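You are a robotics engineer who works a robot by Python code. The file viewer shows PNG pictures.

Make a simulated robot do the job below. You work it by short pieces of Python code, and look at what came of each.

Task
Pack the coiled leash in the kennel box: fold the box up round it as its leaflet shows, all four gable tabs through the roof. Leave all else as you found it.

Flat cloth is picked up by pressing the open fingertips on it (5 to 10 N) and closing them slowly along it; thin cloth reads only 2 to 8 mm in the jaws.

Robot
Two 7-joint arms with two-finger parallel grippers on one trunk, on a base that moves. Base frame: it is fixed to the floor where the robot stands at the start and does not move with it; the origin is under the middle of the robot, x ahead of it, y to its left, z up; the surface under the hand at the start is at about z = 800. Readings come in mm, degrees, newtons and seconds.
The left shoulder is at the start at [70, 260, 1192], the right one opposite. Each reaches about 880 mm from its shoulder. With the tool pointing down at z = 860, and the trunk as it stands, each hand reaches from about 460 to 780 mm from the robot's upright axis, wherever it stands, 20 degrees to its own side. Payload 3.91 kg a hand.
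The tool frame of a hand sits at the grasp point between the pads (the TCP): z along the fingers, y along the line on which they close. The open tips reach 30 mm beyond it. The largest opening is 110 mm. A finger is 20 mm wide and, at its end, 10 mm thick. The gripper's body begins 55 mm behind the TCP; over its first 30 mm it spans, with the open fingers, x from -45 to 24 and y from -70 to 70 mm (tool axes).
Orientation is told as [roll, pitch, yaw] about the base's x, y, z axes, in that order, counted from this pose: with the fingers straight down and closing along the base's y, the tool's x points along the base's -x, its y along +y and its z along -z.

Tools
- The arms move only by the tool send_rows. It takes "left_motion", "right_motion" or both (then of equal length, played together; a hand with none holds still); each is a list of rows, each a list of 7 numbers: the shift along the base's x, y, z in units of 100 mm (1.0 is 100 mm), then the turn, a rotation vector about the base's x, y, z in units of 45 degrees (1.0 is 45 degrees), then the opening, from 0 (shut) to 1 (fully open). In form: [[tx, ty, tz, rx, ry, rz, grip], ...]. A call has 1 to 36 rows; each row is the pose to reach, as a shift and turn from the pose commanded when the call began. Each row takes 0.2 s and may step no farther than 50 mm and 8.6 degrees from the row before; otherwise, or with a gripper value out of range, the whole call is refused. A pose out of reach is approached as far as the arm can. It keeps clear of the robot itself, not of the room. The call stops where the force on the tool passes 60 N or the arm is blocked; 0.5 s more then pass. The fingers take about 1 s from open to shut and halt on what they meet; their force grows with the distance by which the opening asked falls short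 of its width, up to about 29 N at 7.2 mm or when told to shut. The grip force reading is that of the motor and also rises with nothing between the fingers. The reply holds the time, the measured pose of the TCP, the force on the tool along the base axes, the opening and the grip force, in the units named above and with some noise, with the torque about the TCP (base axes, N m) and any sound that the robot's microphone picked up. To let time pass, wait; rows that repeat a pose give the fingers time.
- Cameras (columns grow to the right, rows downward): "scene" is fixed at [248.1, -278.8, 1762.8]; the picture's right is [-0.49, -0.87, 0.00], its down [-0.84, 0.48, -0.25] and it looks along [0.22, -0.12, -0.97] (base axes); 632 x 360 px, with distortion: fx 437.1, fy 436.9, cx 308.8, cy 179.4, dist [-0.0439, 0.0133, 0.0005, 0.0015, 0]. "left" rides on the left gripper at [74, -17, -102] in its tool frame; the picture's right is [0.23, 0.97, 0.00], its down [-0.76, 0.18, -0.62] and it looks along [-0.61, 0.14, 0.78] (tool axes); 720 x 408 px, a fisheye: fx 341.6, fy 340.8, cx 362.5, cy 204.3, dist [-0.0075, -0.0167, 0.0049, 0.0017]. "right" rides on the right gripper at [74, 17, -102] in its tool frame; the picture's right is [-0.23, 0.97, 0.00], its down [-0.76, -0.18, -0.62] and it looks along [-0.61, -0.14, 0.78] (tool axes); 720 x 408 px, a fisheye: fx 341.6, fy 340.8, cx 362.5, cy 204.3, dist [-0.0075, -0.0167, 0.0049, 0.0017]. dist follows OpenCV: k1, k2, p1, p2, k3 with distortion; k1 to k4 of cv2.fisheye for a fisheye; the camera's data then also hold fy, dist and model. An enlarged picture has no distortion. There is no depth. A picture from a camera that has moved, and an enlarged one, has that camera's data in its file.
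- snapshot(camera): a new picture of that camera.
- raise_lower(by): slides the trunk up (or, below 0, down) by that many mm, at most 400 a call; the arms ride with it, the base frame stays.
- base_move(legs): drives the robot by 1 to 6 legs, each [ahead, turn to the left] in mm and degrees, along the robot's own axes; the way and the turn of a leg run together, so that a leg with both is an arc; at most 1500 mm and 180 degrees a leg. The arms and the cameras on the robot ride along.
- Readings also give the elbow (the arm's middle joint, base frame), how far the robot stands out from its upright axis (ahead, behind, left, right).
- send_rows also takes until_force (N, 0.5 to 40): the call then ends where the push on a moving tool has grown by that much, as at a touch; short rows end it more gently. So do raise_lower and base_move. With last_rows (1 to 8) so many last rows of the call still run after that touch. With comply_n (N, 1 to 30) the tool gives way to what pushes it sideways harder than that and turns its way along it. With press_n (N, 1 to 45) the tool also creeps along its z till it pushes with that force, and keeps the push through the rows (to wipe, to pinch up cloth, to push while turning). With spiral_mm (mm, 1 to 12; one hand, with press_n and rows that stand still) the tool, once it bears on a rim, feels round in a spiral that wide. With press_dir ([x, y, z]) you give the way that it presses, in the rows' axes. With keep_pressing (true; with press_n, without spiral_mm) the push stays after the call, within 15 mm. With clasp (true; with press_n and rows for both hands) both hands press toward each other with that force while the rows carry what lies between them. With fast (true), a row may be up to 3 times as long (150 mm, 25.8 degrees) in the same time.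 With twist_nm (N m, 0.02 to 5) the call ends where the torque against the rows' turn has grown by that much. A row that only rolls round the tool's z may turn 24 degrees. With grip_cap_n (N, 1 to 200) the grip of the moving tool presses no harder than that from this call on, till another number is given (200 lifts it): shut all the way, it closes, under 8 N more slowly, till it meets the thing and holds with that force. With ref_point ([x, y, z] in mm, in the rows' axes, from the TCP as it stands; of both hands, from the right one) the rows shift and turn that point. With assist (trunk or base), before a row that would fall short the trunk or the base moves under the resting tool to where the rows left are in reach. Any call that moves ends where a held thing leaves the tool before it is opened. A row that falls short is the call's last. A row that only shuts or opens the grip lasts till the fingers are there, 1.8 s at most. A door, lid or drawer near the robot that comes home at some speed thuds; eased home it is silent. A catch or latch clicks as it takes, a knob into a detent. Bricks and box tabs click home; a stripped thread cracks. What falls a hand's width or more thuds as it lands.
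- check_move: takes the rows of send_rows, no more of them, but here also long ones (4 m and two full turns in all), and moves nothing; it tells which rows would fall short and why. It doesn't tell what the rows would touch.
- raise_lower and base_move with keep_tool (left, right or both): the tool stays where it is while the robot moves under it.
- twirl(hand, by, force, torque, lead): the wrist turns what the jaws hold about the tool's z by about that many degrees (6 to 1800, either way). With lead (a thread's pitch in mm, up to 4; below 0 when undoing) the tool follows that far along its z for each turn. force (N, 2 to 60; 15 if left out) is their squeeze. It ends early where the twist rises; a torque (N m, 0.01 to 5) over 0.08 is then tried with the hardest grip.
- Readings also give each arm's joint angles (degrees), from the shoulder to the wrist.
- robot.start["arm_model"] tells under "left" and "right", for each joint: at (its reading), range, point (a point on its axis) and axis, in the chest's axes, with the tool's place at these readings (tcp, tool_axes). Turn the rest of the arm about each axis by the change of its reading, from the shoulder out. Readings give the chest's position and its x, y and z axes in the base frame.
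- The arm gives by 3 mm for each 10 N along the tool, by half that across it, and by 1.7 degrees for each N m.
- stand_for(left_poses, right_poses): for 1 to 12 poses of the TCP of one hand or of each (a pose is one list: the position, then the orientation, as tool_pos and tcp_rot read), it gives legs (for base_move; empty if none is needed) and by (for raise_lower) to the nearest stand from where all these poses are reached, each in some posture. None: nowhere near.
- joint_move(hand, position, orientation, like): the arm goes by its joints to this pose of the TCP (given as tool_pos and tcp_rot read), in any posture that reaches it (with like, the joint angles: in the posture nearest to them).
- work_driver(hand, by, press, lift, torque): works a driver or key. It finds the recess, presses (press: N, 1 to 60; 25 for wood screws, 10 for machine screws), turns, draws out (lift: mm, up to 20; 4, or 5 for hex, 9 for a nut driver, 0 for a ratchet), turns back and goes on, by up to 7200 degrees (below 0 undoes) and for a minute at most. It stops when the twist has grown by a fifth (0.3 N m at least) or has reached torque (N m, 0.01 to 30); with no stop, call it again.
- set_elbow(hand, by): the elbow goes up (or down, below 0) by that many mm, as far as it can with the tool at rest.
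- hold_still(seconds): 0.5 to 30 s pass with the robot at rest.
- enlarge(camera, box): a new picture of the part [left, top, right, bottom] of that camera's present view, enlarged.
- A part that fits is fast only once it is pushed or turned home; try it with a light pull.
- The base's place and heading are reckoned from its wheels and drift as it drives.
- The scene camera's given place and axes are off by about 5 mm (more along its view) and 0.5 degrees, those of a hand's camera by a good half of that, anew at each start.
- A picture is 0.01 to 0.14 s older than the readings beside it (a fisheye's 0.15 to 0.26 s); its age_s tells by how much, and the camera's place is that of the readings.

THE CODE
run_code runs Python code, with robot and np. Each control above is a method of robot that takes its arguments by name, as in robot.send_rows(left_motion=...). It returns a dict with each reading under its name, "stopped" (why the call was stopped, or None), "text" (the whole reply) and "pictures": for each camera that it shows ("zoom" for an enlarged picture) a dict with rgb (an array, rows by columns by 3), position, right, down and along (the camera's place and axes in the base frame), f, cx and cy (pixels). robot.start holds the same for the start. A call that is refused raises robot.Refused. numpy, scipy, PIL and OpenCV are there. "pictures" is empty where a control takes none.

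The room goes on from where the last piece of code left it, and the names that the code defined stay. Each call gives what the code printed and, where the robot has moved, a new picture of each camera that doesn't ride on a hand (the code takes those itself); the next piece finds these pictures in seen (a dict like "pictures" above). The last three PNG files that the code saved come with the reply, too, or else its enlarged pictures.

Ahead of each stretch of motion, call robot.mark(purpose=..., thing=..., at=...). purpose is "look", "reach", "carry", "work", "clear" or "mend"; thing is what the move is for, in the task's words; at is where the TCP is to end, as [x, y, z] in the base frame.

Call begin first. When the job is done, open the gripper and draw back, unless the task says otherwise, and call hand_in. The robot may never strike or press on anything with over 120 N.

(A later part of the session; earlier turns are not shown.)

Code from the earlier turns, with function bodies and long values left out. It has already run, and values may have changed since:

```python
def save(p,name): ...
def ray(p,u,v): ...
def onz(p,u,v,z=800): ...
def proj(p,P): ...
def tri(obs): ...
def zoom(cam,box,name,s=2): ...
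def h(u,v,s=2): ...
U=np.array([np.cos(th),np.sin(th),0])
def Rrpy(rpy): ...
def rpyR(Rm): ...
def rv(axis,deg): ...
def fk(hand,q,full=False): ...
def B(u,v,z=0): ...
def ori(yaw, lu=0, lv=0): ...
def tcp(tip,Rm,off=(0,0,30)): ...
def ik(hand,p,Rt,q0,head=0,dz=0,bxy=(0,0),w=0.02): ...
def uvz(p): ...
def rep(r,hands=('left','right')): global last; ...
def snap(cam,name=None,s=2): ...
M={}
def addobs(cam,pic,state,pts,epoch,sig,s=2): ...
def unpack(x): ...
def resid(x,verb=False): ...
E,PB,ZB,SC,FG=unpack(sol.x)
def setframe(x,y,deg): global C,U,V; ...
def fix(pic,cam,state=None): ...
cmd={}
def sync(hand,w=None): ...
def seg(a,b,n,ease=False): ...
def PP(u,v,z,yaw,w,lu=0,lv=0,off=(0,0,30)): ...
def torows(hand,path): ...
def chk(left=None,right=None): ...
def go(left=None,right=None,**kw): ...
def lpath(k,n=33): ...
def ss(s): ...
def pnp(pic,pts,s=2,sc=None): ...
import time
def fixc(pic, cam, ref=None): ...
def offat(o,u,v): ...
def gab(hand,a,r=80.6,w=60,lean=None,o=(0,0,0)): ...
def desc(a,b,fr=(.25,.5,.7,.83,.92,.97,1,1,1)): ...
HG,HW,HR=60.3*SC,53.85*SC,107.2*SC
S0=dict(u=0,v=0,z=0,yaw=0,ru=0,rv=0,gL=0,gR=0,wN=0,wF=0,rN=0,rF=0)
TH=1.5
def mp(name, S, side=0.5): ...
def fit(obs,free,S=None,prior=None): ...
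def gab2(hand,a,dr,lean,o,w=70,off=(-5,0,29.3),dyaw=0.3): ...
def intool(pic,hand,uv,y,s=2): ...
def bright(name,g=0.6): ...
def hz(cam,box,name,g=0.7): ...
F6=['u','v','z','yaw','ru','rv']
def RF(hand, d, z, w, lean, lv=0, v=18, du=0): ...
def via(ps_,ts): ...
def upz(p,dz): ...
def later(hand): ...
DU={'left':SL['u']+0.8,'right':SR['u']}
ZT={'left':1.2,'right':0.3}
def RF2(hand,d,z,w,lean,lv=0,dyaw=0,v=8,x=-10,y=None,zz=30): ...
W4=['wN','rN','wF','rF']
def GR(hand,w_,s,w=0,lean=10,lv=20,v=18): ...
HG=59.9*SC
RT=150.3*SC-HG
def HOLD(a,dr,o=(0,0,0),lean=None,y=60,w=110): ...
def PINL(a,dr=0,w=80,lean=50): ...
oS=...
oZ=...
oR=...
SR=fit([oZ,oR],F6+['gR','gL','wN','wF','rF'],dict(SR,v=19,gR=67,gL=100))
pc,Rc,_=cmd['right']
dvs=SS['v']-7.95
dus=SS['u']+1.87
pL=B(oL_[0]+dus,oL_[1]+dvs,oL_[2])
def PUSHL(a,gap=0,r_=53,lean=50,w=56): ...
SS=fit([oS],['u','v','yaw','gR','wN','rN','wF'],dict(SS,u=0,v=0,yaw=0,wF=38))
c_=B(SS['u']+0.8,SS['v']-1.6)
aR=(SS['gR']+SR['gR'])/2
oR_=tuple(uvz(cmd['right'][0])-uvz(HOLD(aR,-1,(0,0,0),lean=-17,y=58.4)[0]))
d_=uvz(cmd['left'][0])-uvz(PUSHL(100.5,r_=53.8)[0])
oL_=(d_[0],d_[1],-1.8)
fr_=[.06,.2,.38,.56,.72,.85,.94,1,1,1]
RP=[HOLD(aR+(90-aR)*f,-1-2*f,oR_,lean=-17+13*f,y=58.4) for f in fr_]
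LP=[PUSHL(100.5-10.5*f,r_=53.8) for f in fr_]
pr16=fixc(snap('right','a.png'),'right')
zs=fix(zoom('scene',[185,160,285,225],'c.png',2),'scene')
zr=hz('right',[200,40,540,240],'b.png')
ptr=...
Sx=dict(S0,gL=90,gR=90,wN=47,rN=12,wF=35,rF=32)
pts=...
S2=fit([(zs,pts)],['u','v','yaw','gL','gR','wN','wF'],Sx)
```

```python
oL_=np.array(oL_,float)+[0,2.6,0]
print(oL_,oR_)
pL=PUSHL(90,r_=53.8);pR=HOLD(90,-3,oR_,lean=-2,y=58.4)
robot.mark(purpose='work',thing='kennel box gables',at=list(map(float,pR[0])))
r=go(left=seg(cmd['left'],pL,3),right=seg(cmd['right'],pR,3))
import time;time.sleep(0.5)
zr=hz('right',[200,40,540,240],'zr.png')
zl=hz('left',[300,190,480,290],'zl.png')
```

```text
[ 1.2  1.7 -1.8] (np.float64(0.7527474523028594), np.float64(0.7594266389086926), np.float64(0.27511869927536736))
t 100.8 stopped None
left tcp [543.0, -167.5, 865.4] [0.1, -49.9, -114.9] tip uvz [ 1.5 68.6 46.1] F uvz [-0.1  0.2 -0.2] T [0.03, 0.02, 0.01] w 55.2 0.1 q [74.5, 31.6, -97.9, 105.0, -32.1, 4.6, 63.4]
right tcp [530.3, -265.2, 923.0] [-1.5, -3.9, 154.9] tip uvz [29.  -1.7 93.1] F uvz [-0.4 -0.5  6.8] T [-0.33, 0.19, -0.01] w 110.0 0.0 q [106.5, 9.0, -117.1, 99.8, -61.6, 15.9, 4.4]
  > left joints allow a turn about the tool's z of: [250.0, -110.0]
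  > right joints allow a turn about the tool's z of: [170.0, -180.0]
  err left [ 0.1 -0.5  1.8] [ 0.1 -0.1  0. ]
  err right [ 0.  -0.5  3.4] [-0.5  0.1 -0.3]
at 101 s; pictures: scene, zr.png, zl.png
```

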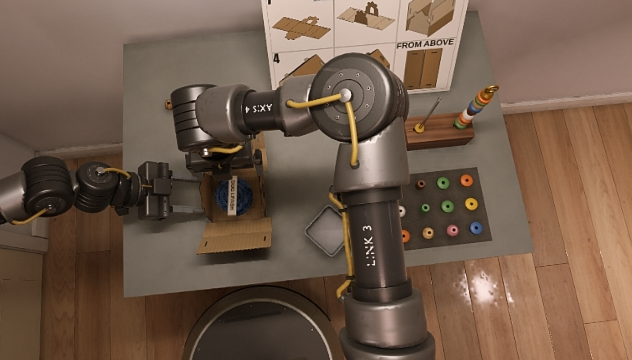

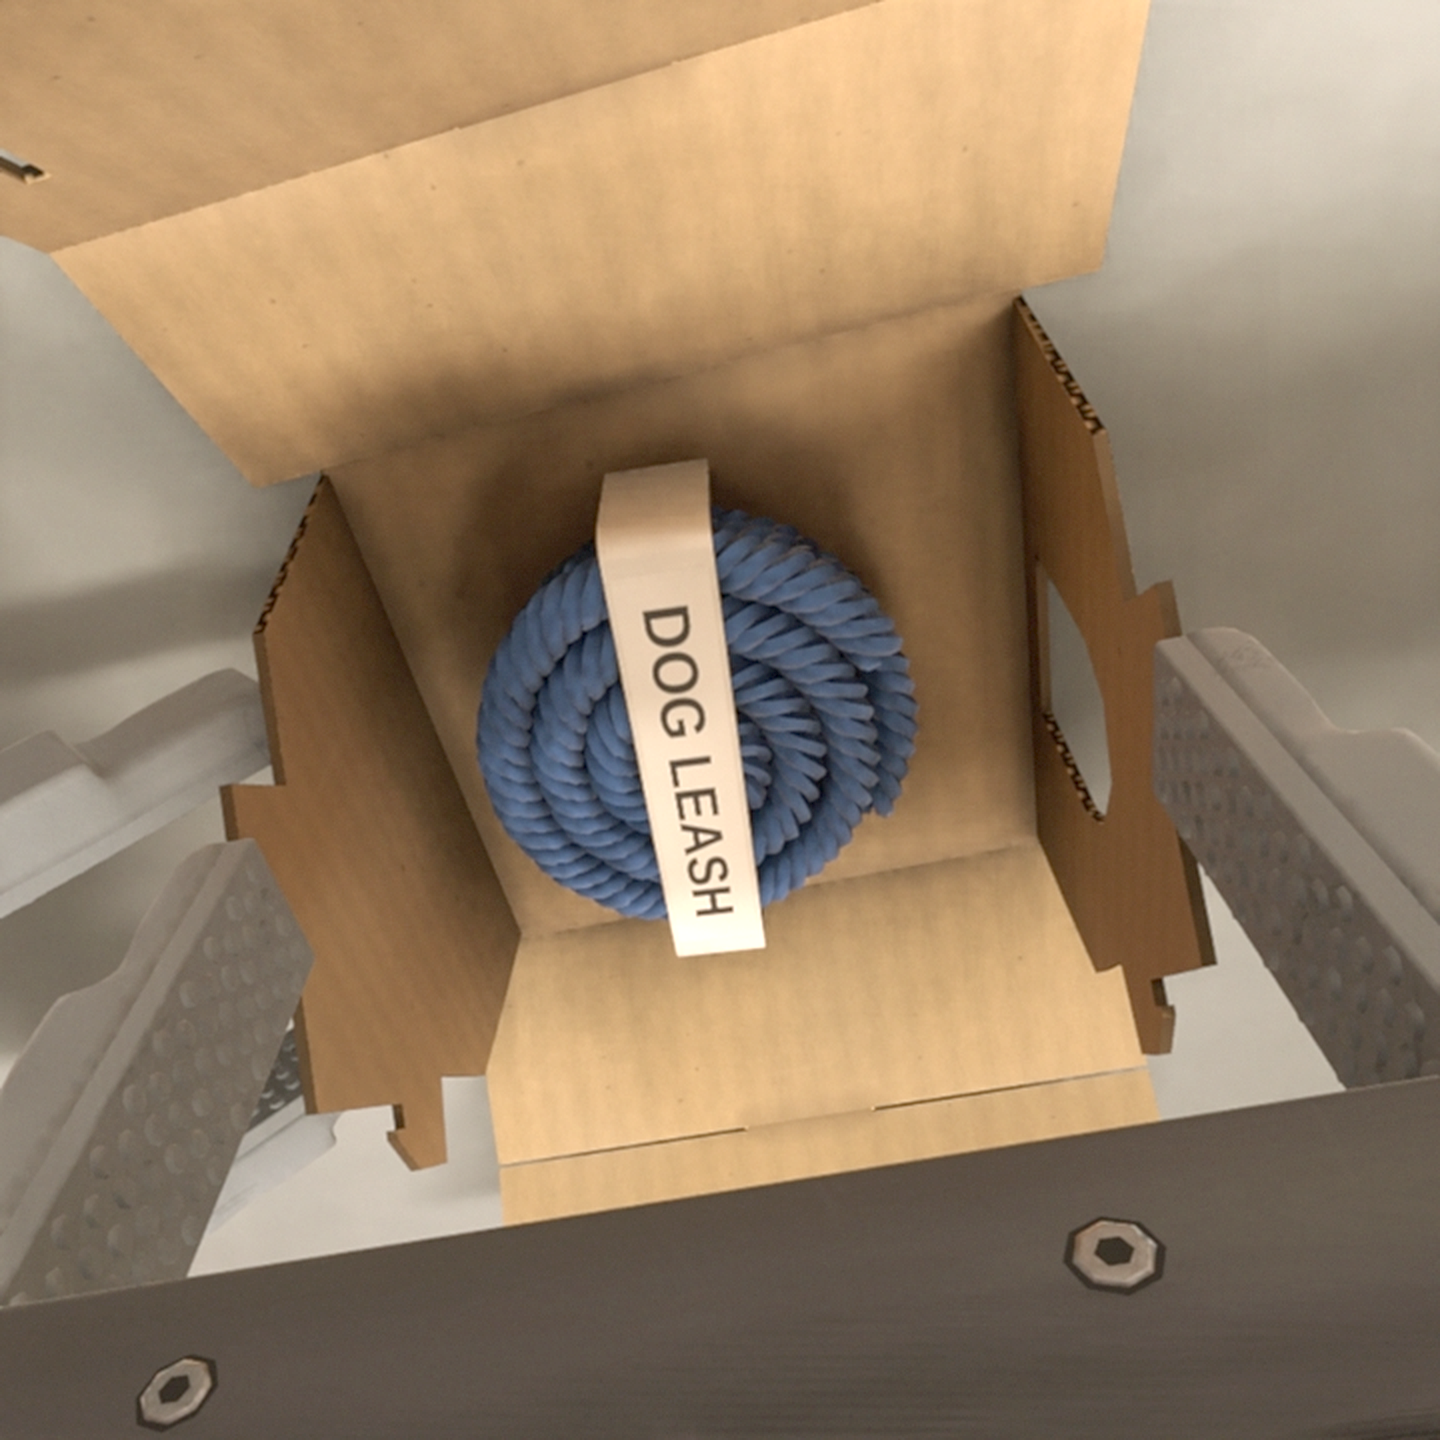

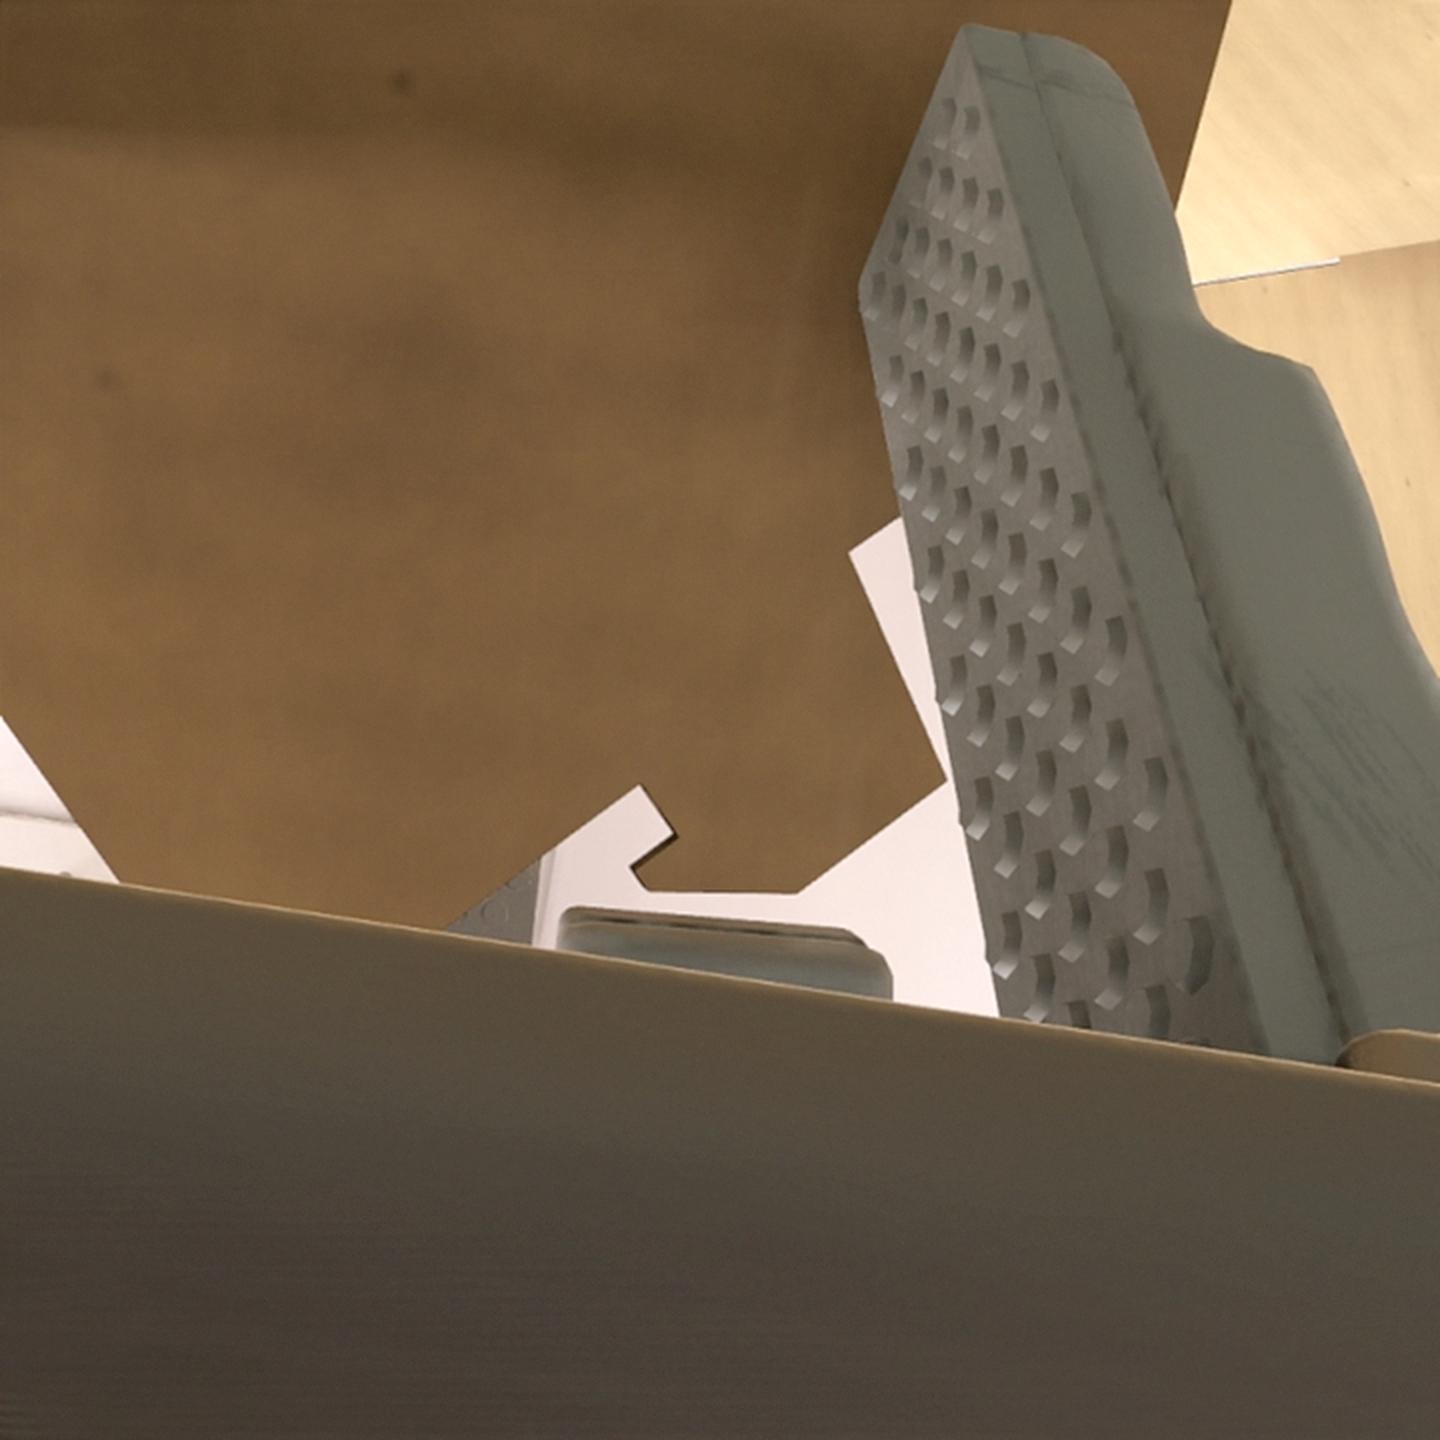

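```python
ptr=dict(FcutL=(48,254), LwallFL=(256,486), RwallFR=(1102,270), LshF=(264,631), LtabF0=(285,786), LtabF1=(232,786), Lapex=(316,1112), LtabN1=(446,1163), LtabN0=(442,1077), NcutL=(499,1164), NcutL1=(745,1129), NcutR1=(874,1108), NcutR=(1146,1068), RshF=(1093,431), RtabF1=(1156,585), Rapex=(1201,966), RshN=(1097,971), RtabN1=(1143,1053),RtabN0=(1122,966),RtabF0=(1127,600))
ptr.update({'LtabF1-':(219,788),'Lapex-':(306,1114),'RtabF1-':(1170,581),'Rapex-':(1215,963),'LshF-':(253,634),'RshF-':(1105,429)})
S1=fit([(zr,ptr)],F6+['gL','gR','wN','wF'],Sx)
S1b=fit([(zr,ptr)],['u','v','z','yaw','gL','gR','wN','wF'],Sx)
pc,Rc,_=cmd['right']
for k in ['LtabF3','LtabF3-','RtabF3','RtabF3-']: print(k,Rc.T@(mp(k,S1)-pc),Rc.T@(mp(k,S1b)-pc))
```

```text
{'u': 0.4, 'v': 1.66, 'z': -3.8, 'yaw': 0.31, 'ru': 0.62, 'rv': -0.12, 'gL': 89.33, 'gR': 89.9, 'wN': 46.17, 'wF': 36.26} rms 0.37 worst RtabN0 0.9
{'u': 0.21, 'v': 1.71, 'z': -3.93, 'yaw': 0.59, 'gL': 89.75, 'gR': 89.3, 'wN': 46.61, 'wF': 35.53} rms 0.44 worst RtabF0 0.79
LtabF3 [ -6.3 -62.1  35.4] [ -6.5 -62.6  36.2]
LtabF3- [ -6.3 -63.6  35.4] [ -6.5 -64.1  36.3]
RtabF3 [-5.9 57.9 32.5] [-5.6 57.6 32. ]
RtabF3- [-5.9 59.4 32.4] [-5.6 59.1 31.9]
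at 101 s; pictures: none, as the robot has not moved
```

```python
oL_=oL_+[0,-0.8,0]
pL=PUSHL(90,r_=53.8);pR1=HOLD(90,-3,oR_,lean=-1.6,y=58.4);pR=HOLD(90,-5.5,oR_,lean=0.3,y=58.4)
robot.mark(purpose='work',thing='kennel box gables',at=list(map(float,pR[0])))
r=go(left=seg(cmd['left'],pL,1)+[pL]*6,right=seg(cmd['right'],pR1,2)+seg(pR1,pR,5))
time.sleep(0.5)
zr=hz('right',[200,40,540,240],'zr.png')
zl=hz('left',[300,190,480,290],'zl.png')
```

```text
t 102.9 stopped None
left tcp [542.5, -167.3, 864.9] [0.1, -50.0, -114.8] tip uvz [ 1.  68.5 45.6] F uvz [-0.7  2.3  1.4] T [0.0, 0.05, -0.1] w 55.3 0.7 q [74.5, 31.5, -97.8, 104.9, -32.2, 4.6, 63.4]
right tcp [531.3, -263.2, 920.3] [0.2, -3.9, 155.1] tip uvz [29.1 -0.3 90.4] F uvz [ 1.3 -0.6 11. ] T [0.0, 0.06, 0.05] w 109.5 0.0 q [106.5, 7.5, -117.5, 98.8, -62.5, 16.4, 4.3]
  > left joints allow a turn about the tool's z of: [250.0, -110.0]
  > right joints allow a turn about the tool's z of: [170.0, -180.0]
  err left [-0.1  0.4  1.3] [-0.  -0.1  0.1]
  err right [0.5 0.4 5.6] [ 0.  -0.1 -0. ]
at 103 s; pictures: scene, zr.png, zl.png
```

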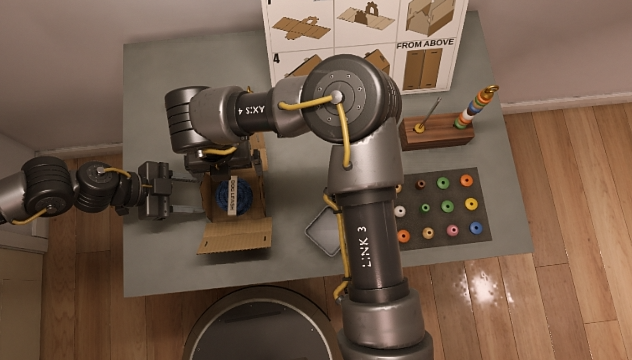

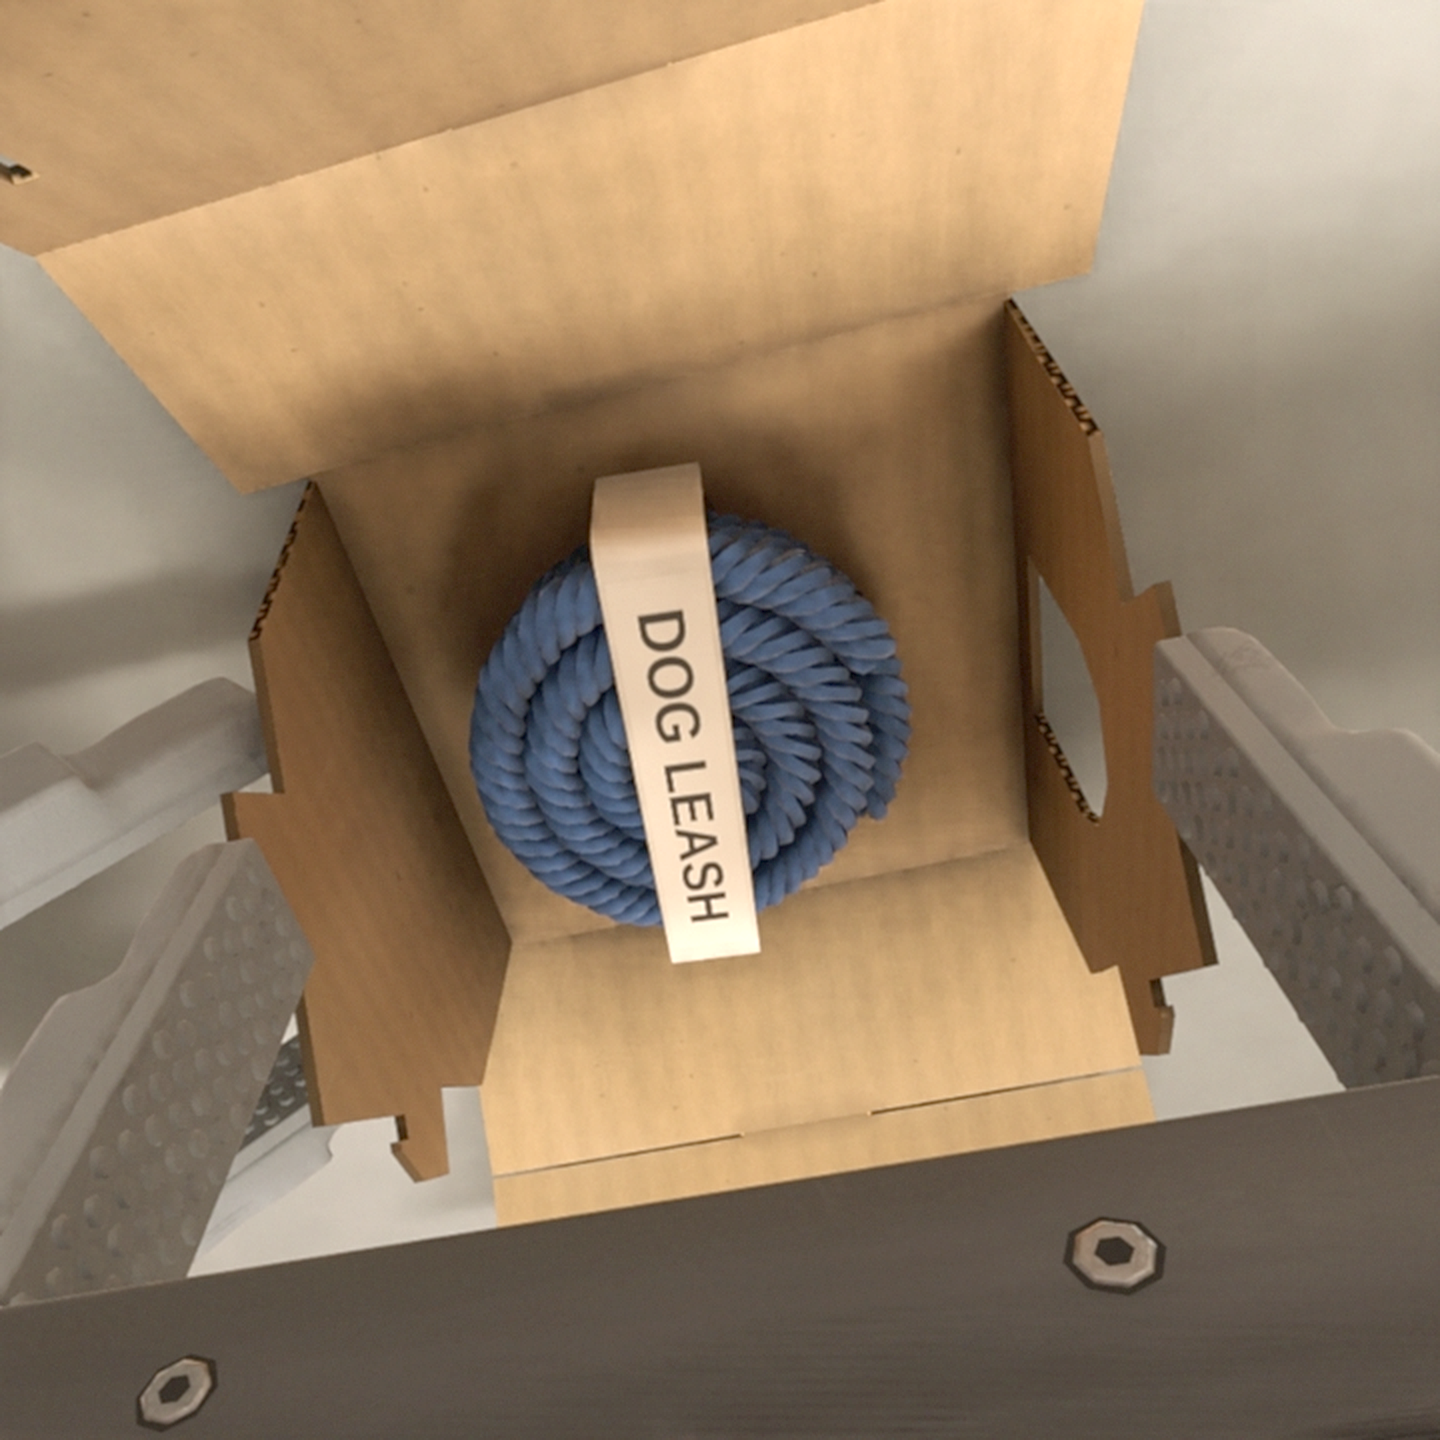

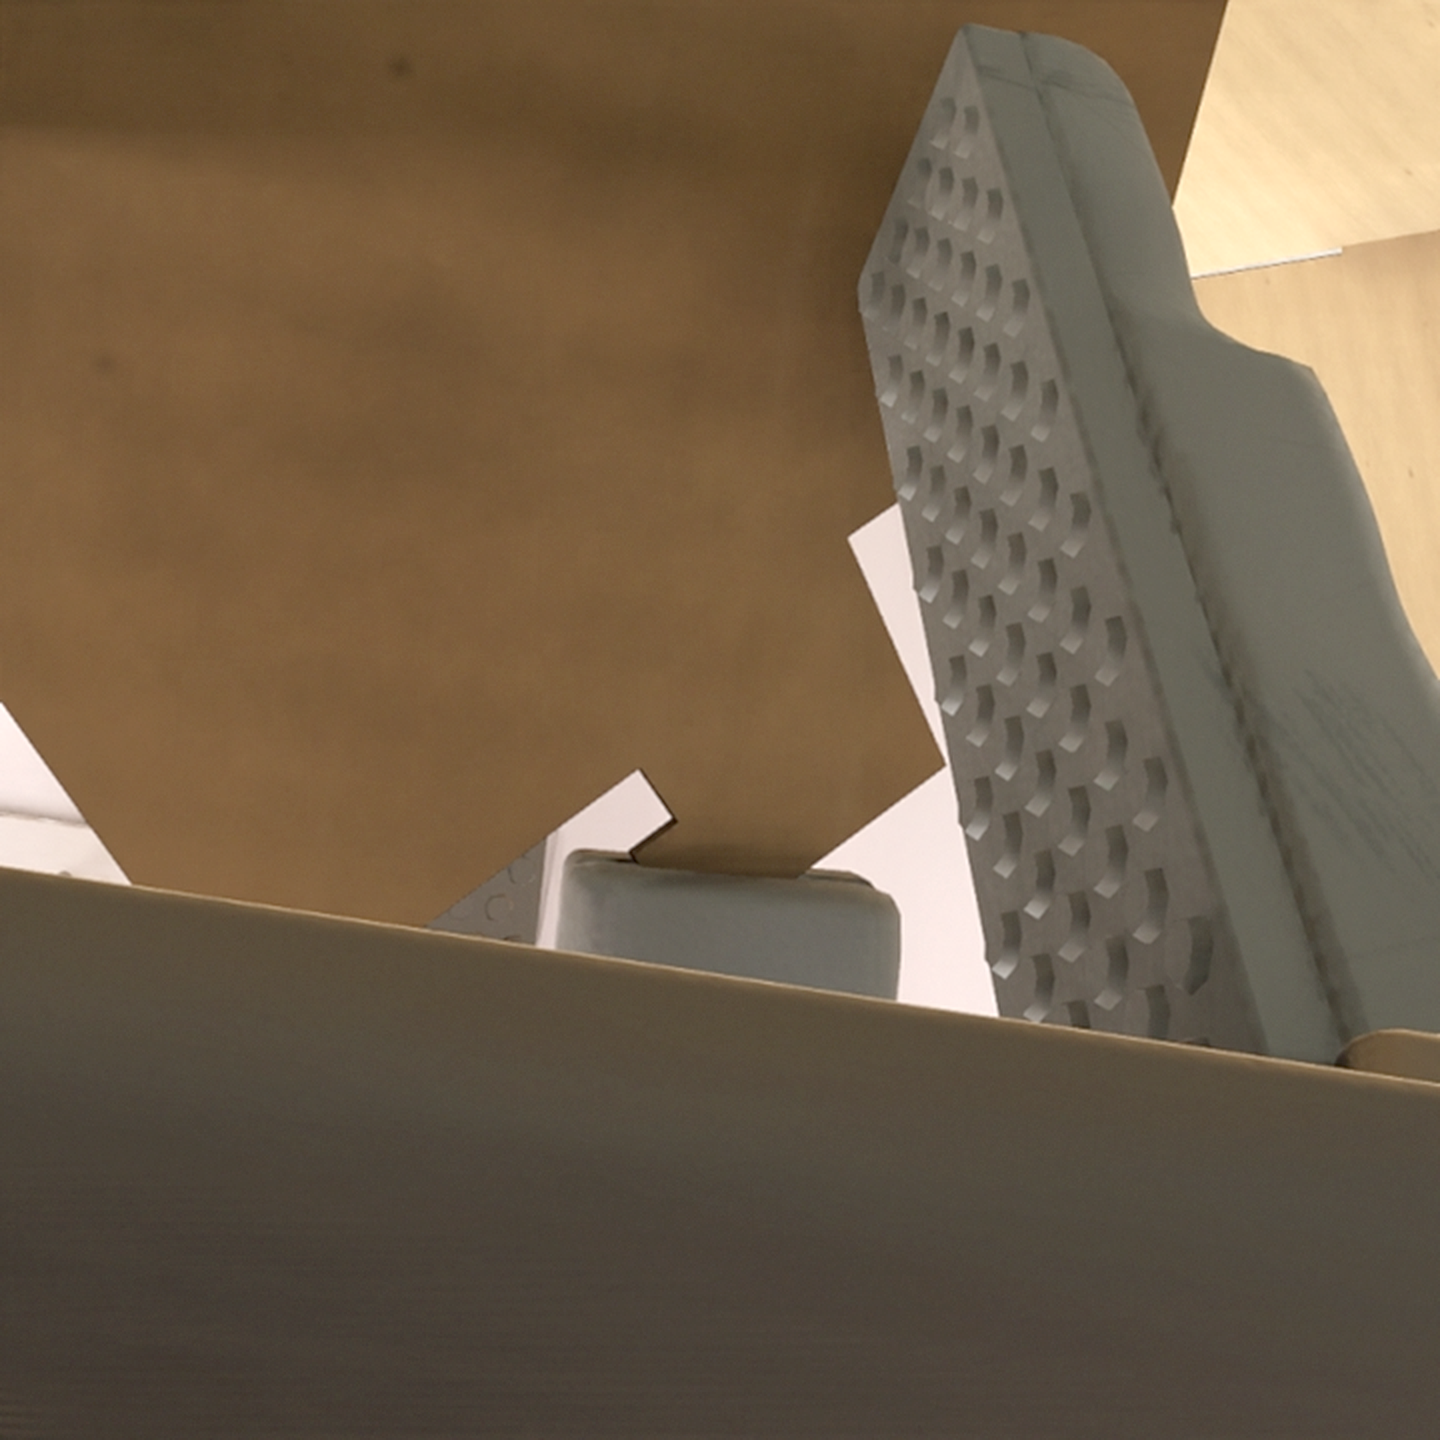

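```python
ptr=dict(FcutL=(35,256), LwallFL=(243,493), RwallFR=(1092,271), LshF=(260,637), LtabF0=(284,793), LtabF1=(233,793), Lapex=(324,1125), LtabN1=(448,1174), LtabN0=(442,1087), NcutL=(494,1175), NcutL1=(742,1135), NcutR1=(871,1113), NcutR=(1143,1068), RshF=(1087,433), RtabF1=(1155,585), Rapex=(1203,966), RshN=(1092,973), RtabN1=(1142,1054),RtabN0=(1119,967),RtabF0=(1123,601))
ptr.update({'LtabF1-':(220,795),'Lapex-':(313,1127),'RtabF1-':(1170,581),'Rapex-':(1217,963),'LshF-':(249,640),'RshF-':(1099,431)})
S1=fit([(zr,ptr)],F6+['gL','gR','wN','wF'],Sx)
S1b=fit([(zr,ptr)],['u','v','z','yaw','gL','gR','wN','wF'],Sx)
pc,Rc,_=cmd['right']
for k in ['LtabF3','LtabF3-','RtabF3','RtabF3-']: print(k,Rc.T@(mp(k,S1)-pc),Rc.T@(mp(k,S1b)-pc))
print(HW,HR,TH,DU,ZT,RT)
print(last['text'])
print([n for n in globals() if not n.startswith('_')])
```

```text
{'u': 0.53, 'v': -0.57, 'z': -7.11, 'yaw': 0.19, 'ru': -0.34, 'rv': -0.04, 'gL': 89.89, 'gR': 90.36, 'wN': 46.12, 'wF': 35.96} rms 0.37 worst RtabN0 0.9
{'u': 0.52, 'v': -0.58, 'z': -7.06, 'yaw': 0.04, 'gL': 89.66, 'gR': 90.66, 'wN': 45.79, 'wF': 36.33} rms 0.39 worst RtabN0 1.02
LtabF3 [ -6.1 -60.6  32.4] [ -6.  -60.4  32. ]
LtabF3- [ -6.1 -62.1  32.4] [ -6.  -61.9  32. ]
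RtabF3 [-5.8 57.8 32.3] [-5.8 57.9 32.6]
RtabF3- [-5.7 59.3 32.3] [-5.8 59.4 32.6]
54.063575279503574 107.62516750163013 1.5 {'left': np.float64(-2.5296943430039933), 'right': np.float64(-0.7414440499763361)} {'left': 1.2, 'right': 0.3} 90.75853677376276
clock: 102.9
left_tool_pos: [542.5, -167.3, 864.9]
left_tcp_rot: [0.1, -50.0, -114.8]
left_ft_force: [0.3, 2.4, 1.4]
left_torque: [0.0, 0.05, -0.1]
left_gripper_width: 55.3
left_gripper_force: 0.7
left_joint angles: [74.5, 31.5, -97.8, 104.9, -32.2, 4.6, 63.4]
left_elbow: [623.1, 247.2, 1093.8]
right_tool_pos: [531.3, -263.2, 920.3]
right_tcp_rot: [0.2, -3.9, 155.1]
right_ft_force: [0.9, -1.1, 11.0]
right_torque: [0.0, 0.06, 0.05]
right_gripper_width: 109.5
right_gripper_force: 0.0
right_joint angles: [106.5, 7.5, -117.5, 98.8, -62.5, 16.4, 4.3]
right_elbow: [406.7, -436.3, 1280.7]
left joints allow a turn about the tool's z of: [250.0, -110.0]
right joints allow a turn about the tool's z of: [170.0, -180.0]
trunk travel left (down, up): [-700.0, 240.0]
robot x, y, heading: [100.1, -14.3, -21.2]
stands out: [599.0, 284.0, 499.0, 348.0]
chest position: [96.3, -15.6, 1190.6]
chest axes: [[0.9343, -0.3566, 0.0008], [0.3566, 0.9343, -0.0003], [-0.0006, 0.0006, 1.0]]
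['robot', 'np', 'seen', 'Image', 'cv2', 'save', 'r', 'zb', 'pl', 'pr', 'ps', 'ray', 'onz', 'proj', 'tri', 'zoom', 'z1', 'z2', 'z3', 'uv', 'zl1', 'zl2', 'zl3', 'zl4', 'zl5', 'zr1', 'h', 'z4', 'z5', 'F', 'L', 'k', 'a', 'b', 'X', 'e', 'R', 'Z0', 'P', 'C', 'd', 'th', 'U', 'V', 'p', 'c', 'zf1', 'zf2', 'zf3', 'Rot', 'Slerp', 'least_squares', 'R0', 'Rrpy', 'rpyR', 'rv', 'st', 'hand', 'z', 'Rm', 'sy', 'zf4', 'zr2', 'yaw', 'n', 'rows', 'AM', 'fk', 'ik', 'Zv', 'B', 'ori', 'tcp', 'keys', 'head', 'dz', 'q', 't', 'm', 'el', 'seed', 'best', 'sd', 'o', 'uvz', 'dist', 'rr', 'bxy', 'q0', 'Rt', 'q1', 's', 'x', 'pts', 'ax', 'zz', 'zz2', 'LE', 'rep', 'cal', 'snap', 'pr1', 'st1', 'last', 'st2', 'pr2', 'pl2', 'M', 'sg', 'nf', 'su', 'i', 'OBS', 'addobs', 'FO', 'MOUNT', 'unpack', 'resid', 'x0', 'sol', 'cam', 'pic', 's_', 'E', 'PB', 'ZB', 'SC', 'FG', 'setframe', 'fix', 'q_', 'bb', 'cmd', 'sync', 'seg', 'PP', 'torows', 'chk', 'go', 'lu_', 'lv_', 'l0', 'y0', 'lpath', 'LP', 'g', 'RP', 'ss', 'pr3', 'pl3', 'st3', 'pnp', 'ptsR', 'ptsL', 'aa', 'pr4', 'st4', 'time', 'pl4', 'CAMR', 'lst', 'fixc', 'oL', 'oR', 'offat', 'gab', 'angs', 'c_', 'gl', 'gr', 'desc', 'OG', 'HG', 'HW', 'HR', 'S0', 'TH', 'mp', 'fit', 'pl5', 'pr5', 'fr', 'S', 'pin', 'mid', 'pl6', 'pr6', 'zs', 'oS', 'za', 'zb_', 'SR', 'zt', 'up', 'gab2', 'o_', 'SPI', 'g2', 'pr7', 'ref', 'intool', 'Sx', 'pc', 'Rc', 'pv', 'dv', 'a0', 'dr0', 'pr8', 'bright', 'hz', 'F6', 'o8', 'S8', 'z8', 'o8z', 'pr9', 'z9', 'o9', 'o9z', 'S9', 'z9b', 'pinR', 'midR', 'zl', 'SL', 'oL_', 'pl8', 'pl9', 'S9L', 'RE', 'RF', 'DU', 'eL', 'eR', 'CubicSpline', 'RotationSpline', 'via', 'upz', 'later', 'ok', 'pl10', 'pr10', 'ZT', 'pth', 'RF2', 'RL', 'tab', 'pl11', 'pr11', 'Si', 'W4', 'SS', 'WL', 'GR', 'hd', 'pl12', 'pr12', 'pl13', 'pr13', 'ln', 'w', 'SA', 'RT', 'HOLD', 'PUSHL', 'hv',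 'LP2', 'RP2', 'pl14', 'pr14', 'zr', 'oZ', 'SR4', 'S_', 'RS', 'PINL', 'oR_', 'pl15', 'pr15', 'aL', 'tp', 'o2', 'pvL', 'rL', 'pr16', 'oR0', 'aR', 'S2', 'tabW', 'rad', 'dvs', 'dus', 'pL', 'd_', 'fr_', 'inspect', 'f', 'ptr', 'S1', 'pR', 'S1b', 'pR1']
at 103 s; pictures: none, as the robot has not moved
```

```python
def hboxes(hand,w):
    cy=-17 if hand=='left' else 17
    bx={'f+':([-10,w/2,8],[10,w/2+10,30]),'f-':([-10,-w/2-10,8],[10,-w/2,30]),
        's+':([-10,w/2,-55],[10,w/2+15,8]),'s-':([-10,-w/2-15,-55],[10,-w/2,8]),
        'body':([-45,-70,-100],[24,70,-55]),'wrist':([-45,-45,-230],[45,45,-100]),'cam':([24,cy-24,-128],[96,cy+24,-85])}
    return {k:(np.array(a,float),np.array(b,float)) for k,(a,b) in bx.items()}
def hdist(hand,pose,Pts):
    q=(np.asarray(Pts)-pose[0])@pose[1];out={}
    for k,(a,b) in hboxes(hand,pose[2]).items():
        dd=np.maximum(a-q,q-b);out[k]=float((np.linalg.norm(np.maximum(dd,0),axis=1)+np.minimum(dd.max(1),0)).min())
    k=min(out,key=out.get);return k,round(out[k],1)
def hpts(hand,pose,n=7):
    o=[]
    for a,b in hboxes(hand,pose[2]).values():
        g_=np.stack(np.meshgrid(*[np.linspace(a[i],b[i],n) for i in range(3)]),-1).reshape(-1,3);o.append(g_)
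    return np.concatenate(o)@pose[1].T+pose[0]
def quad(a,b,c,d,n=25):
    s,t=np.meshgrid(np.linspace(0,1,n),np.linspace(0,1,n));s=s.reshape(-1,1);t=t.reshape(-1,1)
    return (a*(1-s)+b*s)*(1-t)+(d*(1-s)+c*s)*t
def bpts(S,parts='NFLR'):
    o=[];m=lambda k:mp(k,S,-0.5)
    for k in 'NF':
        if k in parts:
            o+= [quad(m('Lwall'+k+'L'),m('Rwall'+k+'R'),m(k+'cutR'),m(k+'cutL')),quad(m(k+'cutL'),m(k+'cutR'),m(k+'roofR'),m(k+'roofL'))]
    for g in 'LR':
        if g in parts:
            o+=[quad(m(g+'baseN'+g),m(g+'baseF'+g),m(g+'shF'),m(g+'shN')),quad(m(g+'shN'),m(g+'shF'),m(g+'apex'),m(g+'apex')),np.array([m(g+'tab'+k+str(i)) for k in 'NF' for i in range(7)])]
    return np.concatenate(o)
Sn=dict(S0,gL=90,gR=90,wN=46,rN=12,wF=36,rF=32)
def roofpt(w,a,s,n=0.75):
    c=lambda x:np.cos(np.radians(x));sn=lambda x:np.sin(np.radians(x));Lw=HR-HW
    return HW+Lw*c(w)+s*c(a)+n*sn(a), Lw*sn(w)+s*sn(a)-n*c(a)-0.75
oN=np.array([0.,0,-1.5])
def NP(d,z,lean=20,v=0,w=56,yaw=360,lv=0): return PP(-d+oN[0],v+oN[1],z+oN[2],yaw,w,-lean,lv,off=(-10,0,30))
for w_,a_,s_ in [(46,58,12),(60,80,12),(75,102,12),(88,120,12),(95,128,14),(95,132.5,16),(90,136,16)]: print(w_,a_,s_,np.round(roofpt(w_,a_,s_),1))
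k1=PP(-8,92,58,272,56,0,48,off=(-10,0,30))
k2=PP(-85,112,64,305,56,-10,32,off=(-10,0,30))
k3=PP(-135,70,58,340,56,-20,14,off=(-10,0,30))
k4=NP(122,49,24)
LP=via([cmd['left'],k1,k2,k3,k4],[0,3,9,15,20])
RH=hpts('right',cmd['right']);BP=bpts(Sn)
for p in LP: print(np.round(uvz(p[0]+p[1]@[-10,0,30])),hdist('left',p,BP),hdist('left',p,RH),round(hpts('left',p)[:,2].min()-800))
arc=[NP(*roofpt(w_,a_,s_),lean=24) for w_,a_,s_ in [(46,58,12),(60,80,12),(75,102,12),(88,120,12),(95,128,14),(95,132.5,16)]]
for p in arc: print(hdist('left',p,RH))
chk(left=LP+arc)
```

```text
46 58 12 [98.3 47.6]
60 80 12 [83.7 57.3]
75 102 12 [66.2 62.9]
88 120 12 [50.6 63.5]
95 128 14 [41.4 64.1]
95 132.5 16 [39.1 64.9]
90 136 16 [43.1 64.5]
[-0. 73. 54.] ('f-', 11.5) ('f+', 28.7) 38
[-3. 83. 56.] ('f-', 21.5) ('f+', 34.5) 40
[-8. 92. 58.] ('f-', 30.3) ('f+', 39.7) 42
[-16. 100.  59.] ('f-', 36.1) ('f+', 47.7) 43
[-26. 106.  61.] ('f-', 41.7) ('f+', 56.4) 44
[-40. 110.  62.] ('f-', 39.4) ('f+', 65.9) 45
[-55. 113.  63.] ('f-', 32.1) ('f+', 77.0) 46
[-70. 113.  64.] ('f-', 25.4) ('body', 88.0) 47
[-85. 112.  64.] ('f-', 21.0) ('body', 92.6) 47
[-98. 109.  64.] ('f-', 19.5) ('body', 99.2) 48
[-109.  104.   64.] ('f-', 20.4) ('body', 105.4) 49
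[-119.   98.   63.] ('f-', 21.8) ('body', 110.7) 48
[-126.   90.   62.] ('s-', 22.2) ('body', 115.0) 48
[-132.   81.   60.] ('s-', 25.7) ('body', 118.0) 47
[-135.   70.   58.] ('s-', 27.5) ('body', 119.6) 46
[-135.   58.   56.] ('f+', 22.4) ('body', 119.8) 45
[-134.   44.   54.] ('s+', 14.9) ('body', 119.1) 44
[-131.   30.   52.] ('s+', 12.8) ('body', 118.3) 43
[-127.   15.   50.] ('s+', 12.9) ('body', 118.0) 41
[-122.    0.   48.] ('s-', 12.9) ('body', 119.0) 39
('body', 97.0)
('body', 79.9)
('body', 61.6)
('body', 46.8)
('body', 38.1)
('body', 35.7)
check: left hand would fall short: row 13, 14, 15, 16, 17, 18, 19, 20, 21, 22, 23, 24, 25, 26 (row 13: joint 4, 7 at its end (1 is at the shoulder); short by 4.0 mm and 2.0 degrees; another posture of the arm reaches the last pose; with assist the robot looks for a place from which the rows are in reach)
at 103 s; pictures: scene
```

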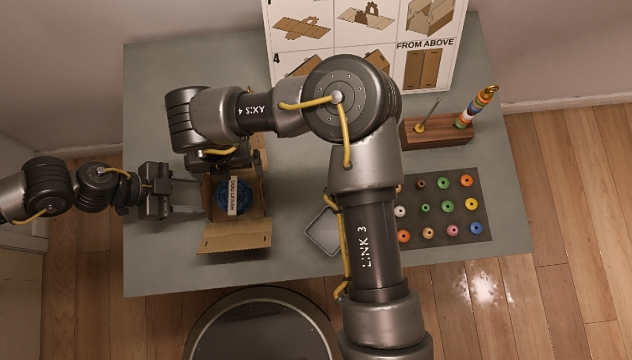

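```python
print([(j['range']) for j in robot.start['arm_model']['left']['joints']] if 'joints' in robot.start['arm_model']['left'] else robot.start['arm_model']['left'])
def chq(left=None,right=None):
    a={hd+'_motion':torows(hd,p) for hd,p in (('left',left),('right',right)) if p}
    return robot.check_move(**a)['text']
for yaw in (360,330,300,270):
  for lean,lv in ((5,0),(15,0),(10,20),(20,30),(20,45)):
    k2=PP(-85,112,64,(270+yaw)/2,56,-lean/2,(50+lv)/2,off=(-10,0,30))
    P_=[k1,k2,NP(125,52,lean,60,yaw=yaw,lv=lv),NP(115,49,lean,0,yaw=yaw,lv=lv),NP(98,48,lean,0,yaw=yaw,lv=lv),NP(66,63,lean,0,yaw=yaw,lv=lv),NP(39,65,lean,0,yaw=yaw,lv=lv)]
    print(yaw,lean,lv,chq(left=P_)[:190])
```

```text
{'at': [132.79, -12.37, -119.59, 110.66, -39.29, 26.63, -145.96], 'range': [[-66.0, 170.0], [-23.0, 147.0], [-147.0, 147.0], [2.0, 144.0], [-84.0, 84.0], [-115.0, 115.0], [-172.0, 172.0]], 'point': [[69.8, 188.1, 0.0], [69.8, 260.5, 0.0], [151.2, 236.2, 75.4], [347.2, 153.1, 236.0], [354.7, -29.3, 89.5], [383.5, -48.8, 20.2], [383.5, -48.8, -34.8]], 'axis': [[0.0, -1.0, 0.0003], [-0.6795, 0.0002, 0.7337], [-0.7167, 0.2141, -0.6638], [0.6685, 0.4822, -0.5663], [-0.7407, 0.5, -0.4487], [0.5596, 0.8288, -0.0003], [-0.0002, 0.0006, 1.0]], 'slides': [False, False, False, False, False, False, False], 'tcp': [383.5, -48.9, -169.8], 'tool_axes': [[-1.0, -0.0001, -0.0002], [-0.0001, 1.0, -0.0006], [0.0002, -0.0006, -1.0]]}
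360 5 0 left hand would fall short: row 3, 4, 5, 6, 7 (row 3: joint 5, 7 at its end (1 is at the shoulder); short by 52.0 mm and 32.0 degrees; another posture of the arm reaches the last pose; with 
360 15 0 left hand would fall short: row 3, 4, 5, 6, 7 (row 3: joint 7 at its end (1 is at the shoulder); short by 56.0 mm and 33.0 degrees; another posture of the arm reaches the last pose; with ass
360 10 20 left hand would fall short: row 3, 4, 5, 6, 7 (row 3: joint 7 at its end (1 is at the shoulder); short by 33.0 mm and 18.0 degrees; another posture of the arm reaches the last pose; with ass
360 20 30 left hand would fall short: row 3, 4, 5, 6, 7 (row 3: joint 3, 7 at its end (1 is at the shoulder); short by 7.0 mm and 3.0 degrees; another posture of the arm reaches the last pose; with as
360 20 45 every row is in reach
330 5 0 left hand would fall short: row 3, 4, 5 (row 3: joint 5, 7 at its end (1 is at the shoulder); short by 22.0 mm and 11.0 degrees; another posture of the arm reaches the last pose; with assist
330 15 0 left hand would fall short: row 3, 4, 5, 6, 7 (row 3: joint 7 at its end (1 is at the shoulder); short by 36.0 mm and 17.0 degrees; the last pose is in reach with the trunk moved by 50.0 mm;
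330 10 20 left hand would fall short: row 3, 4 (row 3: joint 7 at its end (1 is at the shoulder); short by 5.0 mm and 2.0 degrees; another posture of the arm reaches the last pose; with assist the rob
330 20 30 every row is in reach
330 20 45 every row is in reach
300 5 0 every row is in reach
300 15 0 every row is in reach
300 10 20 every row is in reach
300 20 30 every row is in reach
300 20 45 every row is in reach
270 5 0 every row is in reach
270 15 0 every row is in reach
270 10 20 every row is in reach
270 20 30 every row is in reach
270 20 45 every row is in reach
at 103 s; pictures: scene
```

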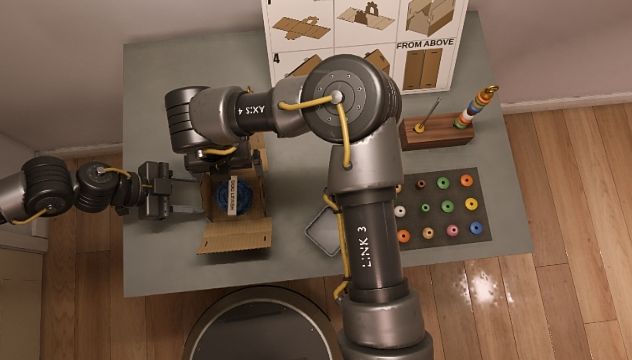

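```python
def NP(d,z,lean=20,v=0,w=56,yaw=180,lv=0): return PP(-d+oN[0],v+oN[1],z+oN[2],yaw,w,-lean,lv,off=(10,0,30))
def qs(hand,path,q=None):
    q=np.array(last[hand+'_joint angles']) if q is None else q;bx=last['robot x, y, heading'];dz=last['chest position'][2]-1192.3
    for p in path:
        q,e,mg,el=ik(hand,p[0],p[1],q,bx[2],dz,bx[:2]);print('   ',np.round(q),round(e,1),round(mg,1),np.round(uvz(el)))
k1=PP(-8,92,58,268,56,0,48,off=(-10,0,30))
for l0_,l1_ in ((10,35),(15,35),(20,38),(20,45),(5,32)):
    k2=PP(-85,112,60,235,56,-l0_/2,32)
    P_=[k1,k2,NP(135,56,l0_,60,yaw=200,lv=14),NP(122,49,l0_),NP(98,48,l0_+5),NP(66,63,(l0_+l1_)/2+5),NP(39,65,l1_)]
    print(l0_,l1_,chq(left=P_)[:290]);print([hdist('left',p,RH) for p in P_])
qs('left',P_)
```

```text
10 35 left hand would fall short: row 7 (row 7: joint 2, 5 at its end (1 is at the shoulder); short by 24.0 mm and 8.0 degrees; the last pose is in reach with the trunk moved by 50.0 mm; with assist the robot looks for a place from which the rows are in reach)
[('f+', 37.1), ('body', 54.9), ('cam', 73.4), ('cam', 47.1), ('cam', 35.0), ('cam', 34.7), ('cam', 26.7)]
15 35 left hand would fall short: row 6, 7 (row 6: joint 2, 5 at its end (1 is at the shoulder); short by 14.0 mm and 5.0 degrees; the last pose is in reach with the trunk moved by 50.0 mm; with assist the robot looks for a place from which the rows are in reach)
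[('f+', 37.1), ('body', 58.4), ('cam', 82.7), ('cam', 59.0), ('cam', 47.0), ('cam', 40.9), ('cam', 26.7)]
20 38 left hand would fall short: row 4, 5, 6, 7 (row 4: joint 2, 5 at its end (1 is at the shoulder); short by 5.0 mm and 2.0 degrees; the last pose is in reach with the trunk moved by 50.0 mm; with assist the robot looks for a place from which the rows are in reach)
[('f+', 37.1), ('body', 61.8), ('cam', 92.7), ('cam', 71.0), ('cam', 59.4), ('cam', 50.9), ('cam', 34.2)]
20 45 left hand would fall short: row 4, 5, 6, 7 (row 4: joint 2, 5 at its end (1 is at the shoulder); short by 5.0 mm and 2.0 degrees; another posture of the arm reaches the last pose; with assist the robot looks for a place from which the rows are in reach)
[('f+', 37.1), ('body', 61.8), ('cam', 92.7), ('cam', 71.0), ('cam', 59.4), ('cam', 59.7), ('cam', 51.5)]
5 32 every row is in reach
[('f+', 37.1), ('body', 51.3), ('cam', 65.4), ('cam', 36.3), ('cam', 23.1), ('cam', 24.9), ('cam', 19.3)]
    [ 67.  36. -84. 108. -45.   2.  58.] 0.0 35.9 [-124.  523.  266.]
    [ 81.  32. -97. 128. -52. -15.  49.] 0.0 15.6 [-90. 502. 336.]
    [  98.   -1. -112.  132.  -59.  -20.   53.] 0.0 11.9 [-35. 297. 435.]
    [ 102.  -19. -112.  113.  -65.   -3.   36.] 0.0 4.3 [-59. 182. 451.]
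    [ 102.  -19. -113.  112.  -67.   -7.   36.] 0.0 3.6 [-60. 178. 451.]
    [ 102.  -23. -113.  114.  -76.  -18.   43.] 0.0 0.0 [-69. 156. 451.]
    [  98.  -23. -113.  112.  -84.  -27.   44.] 3.0 0.0 [-66. 156. 425.]
at 103 s; pictures: scene
```

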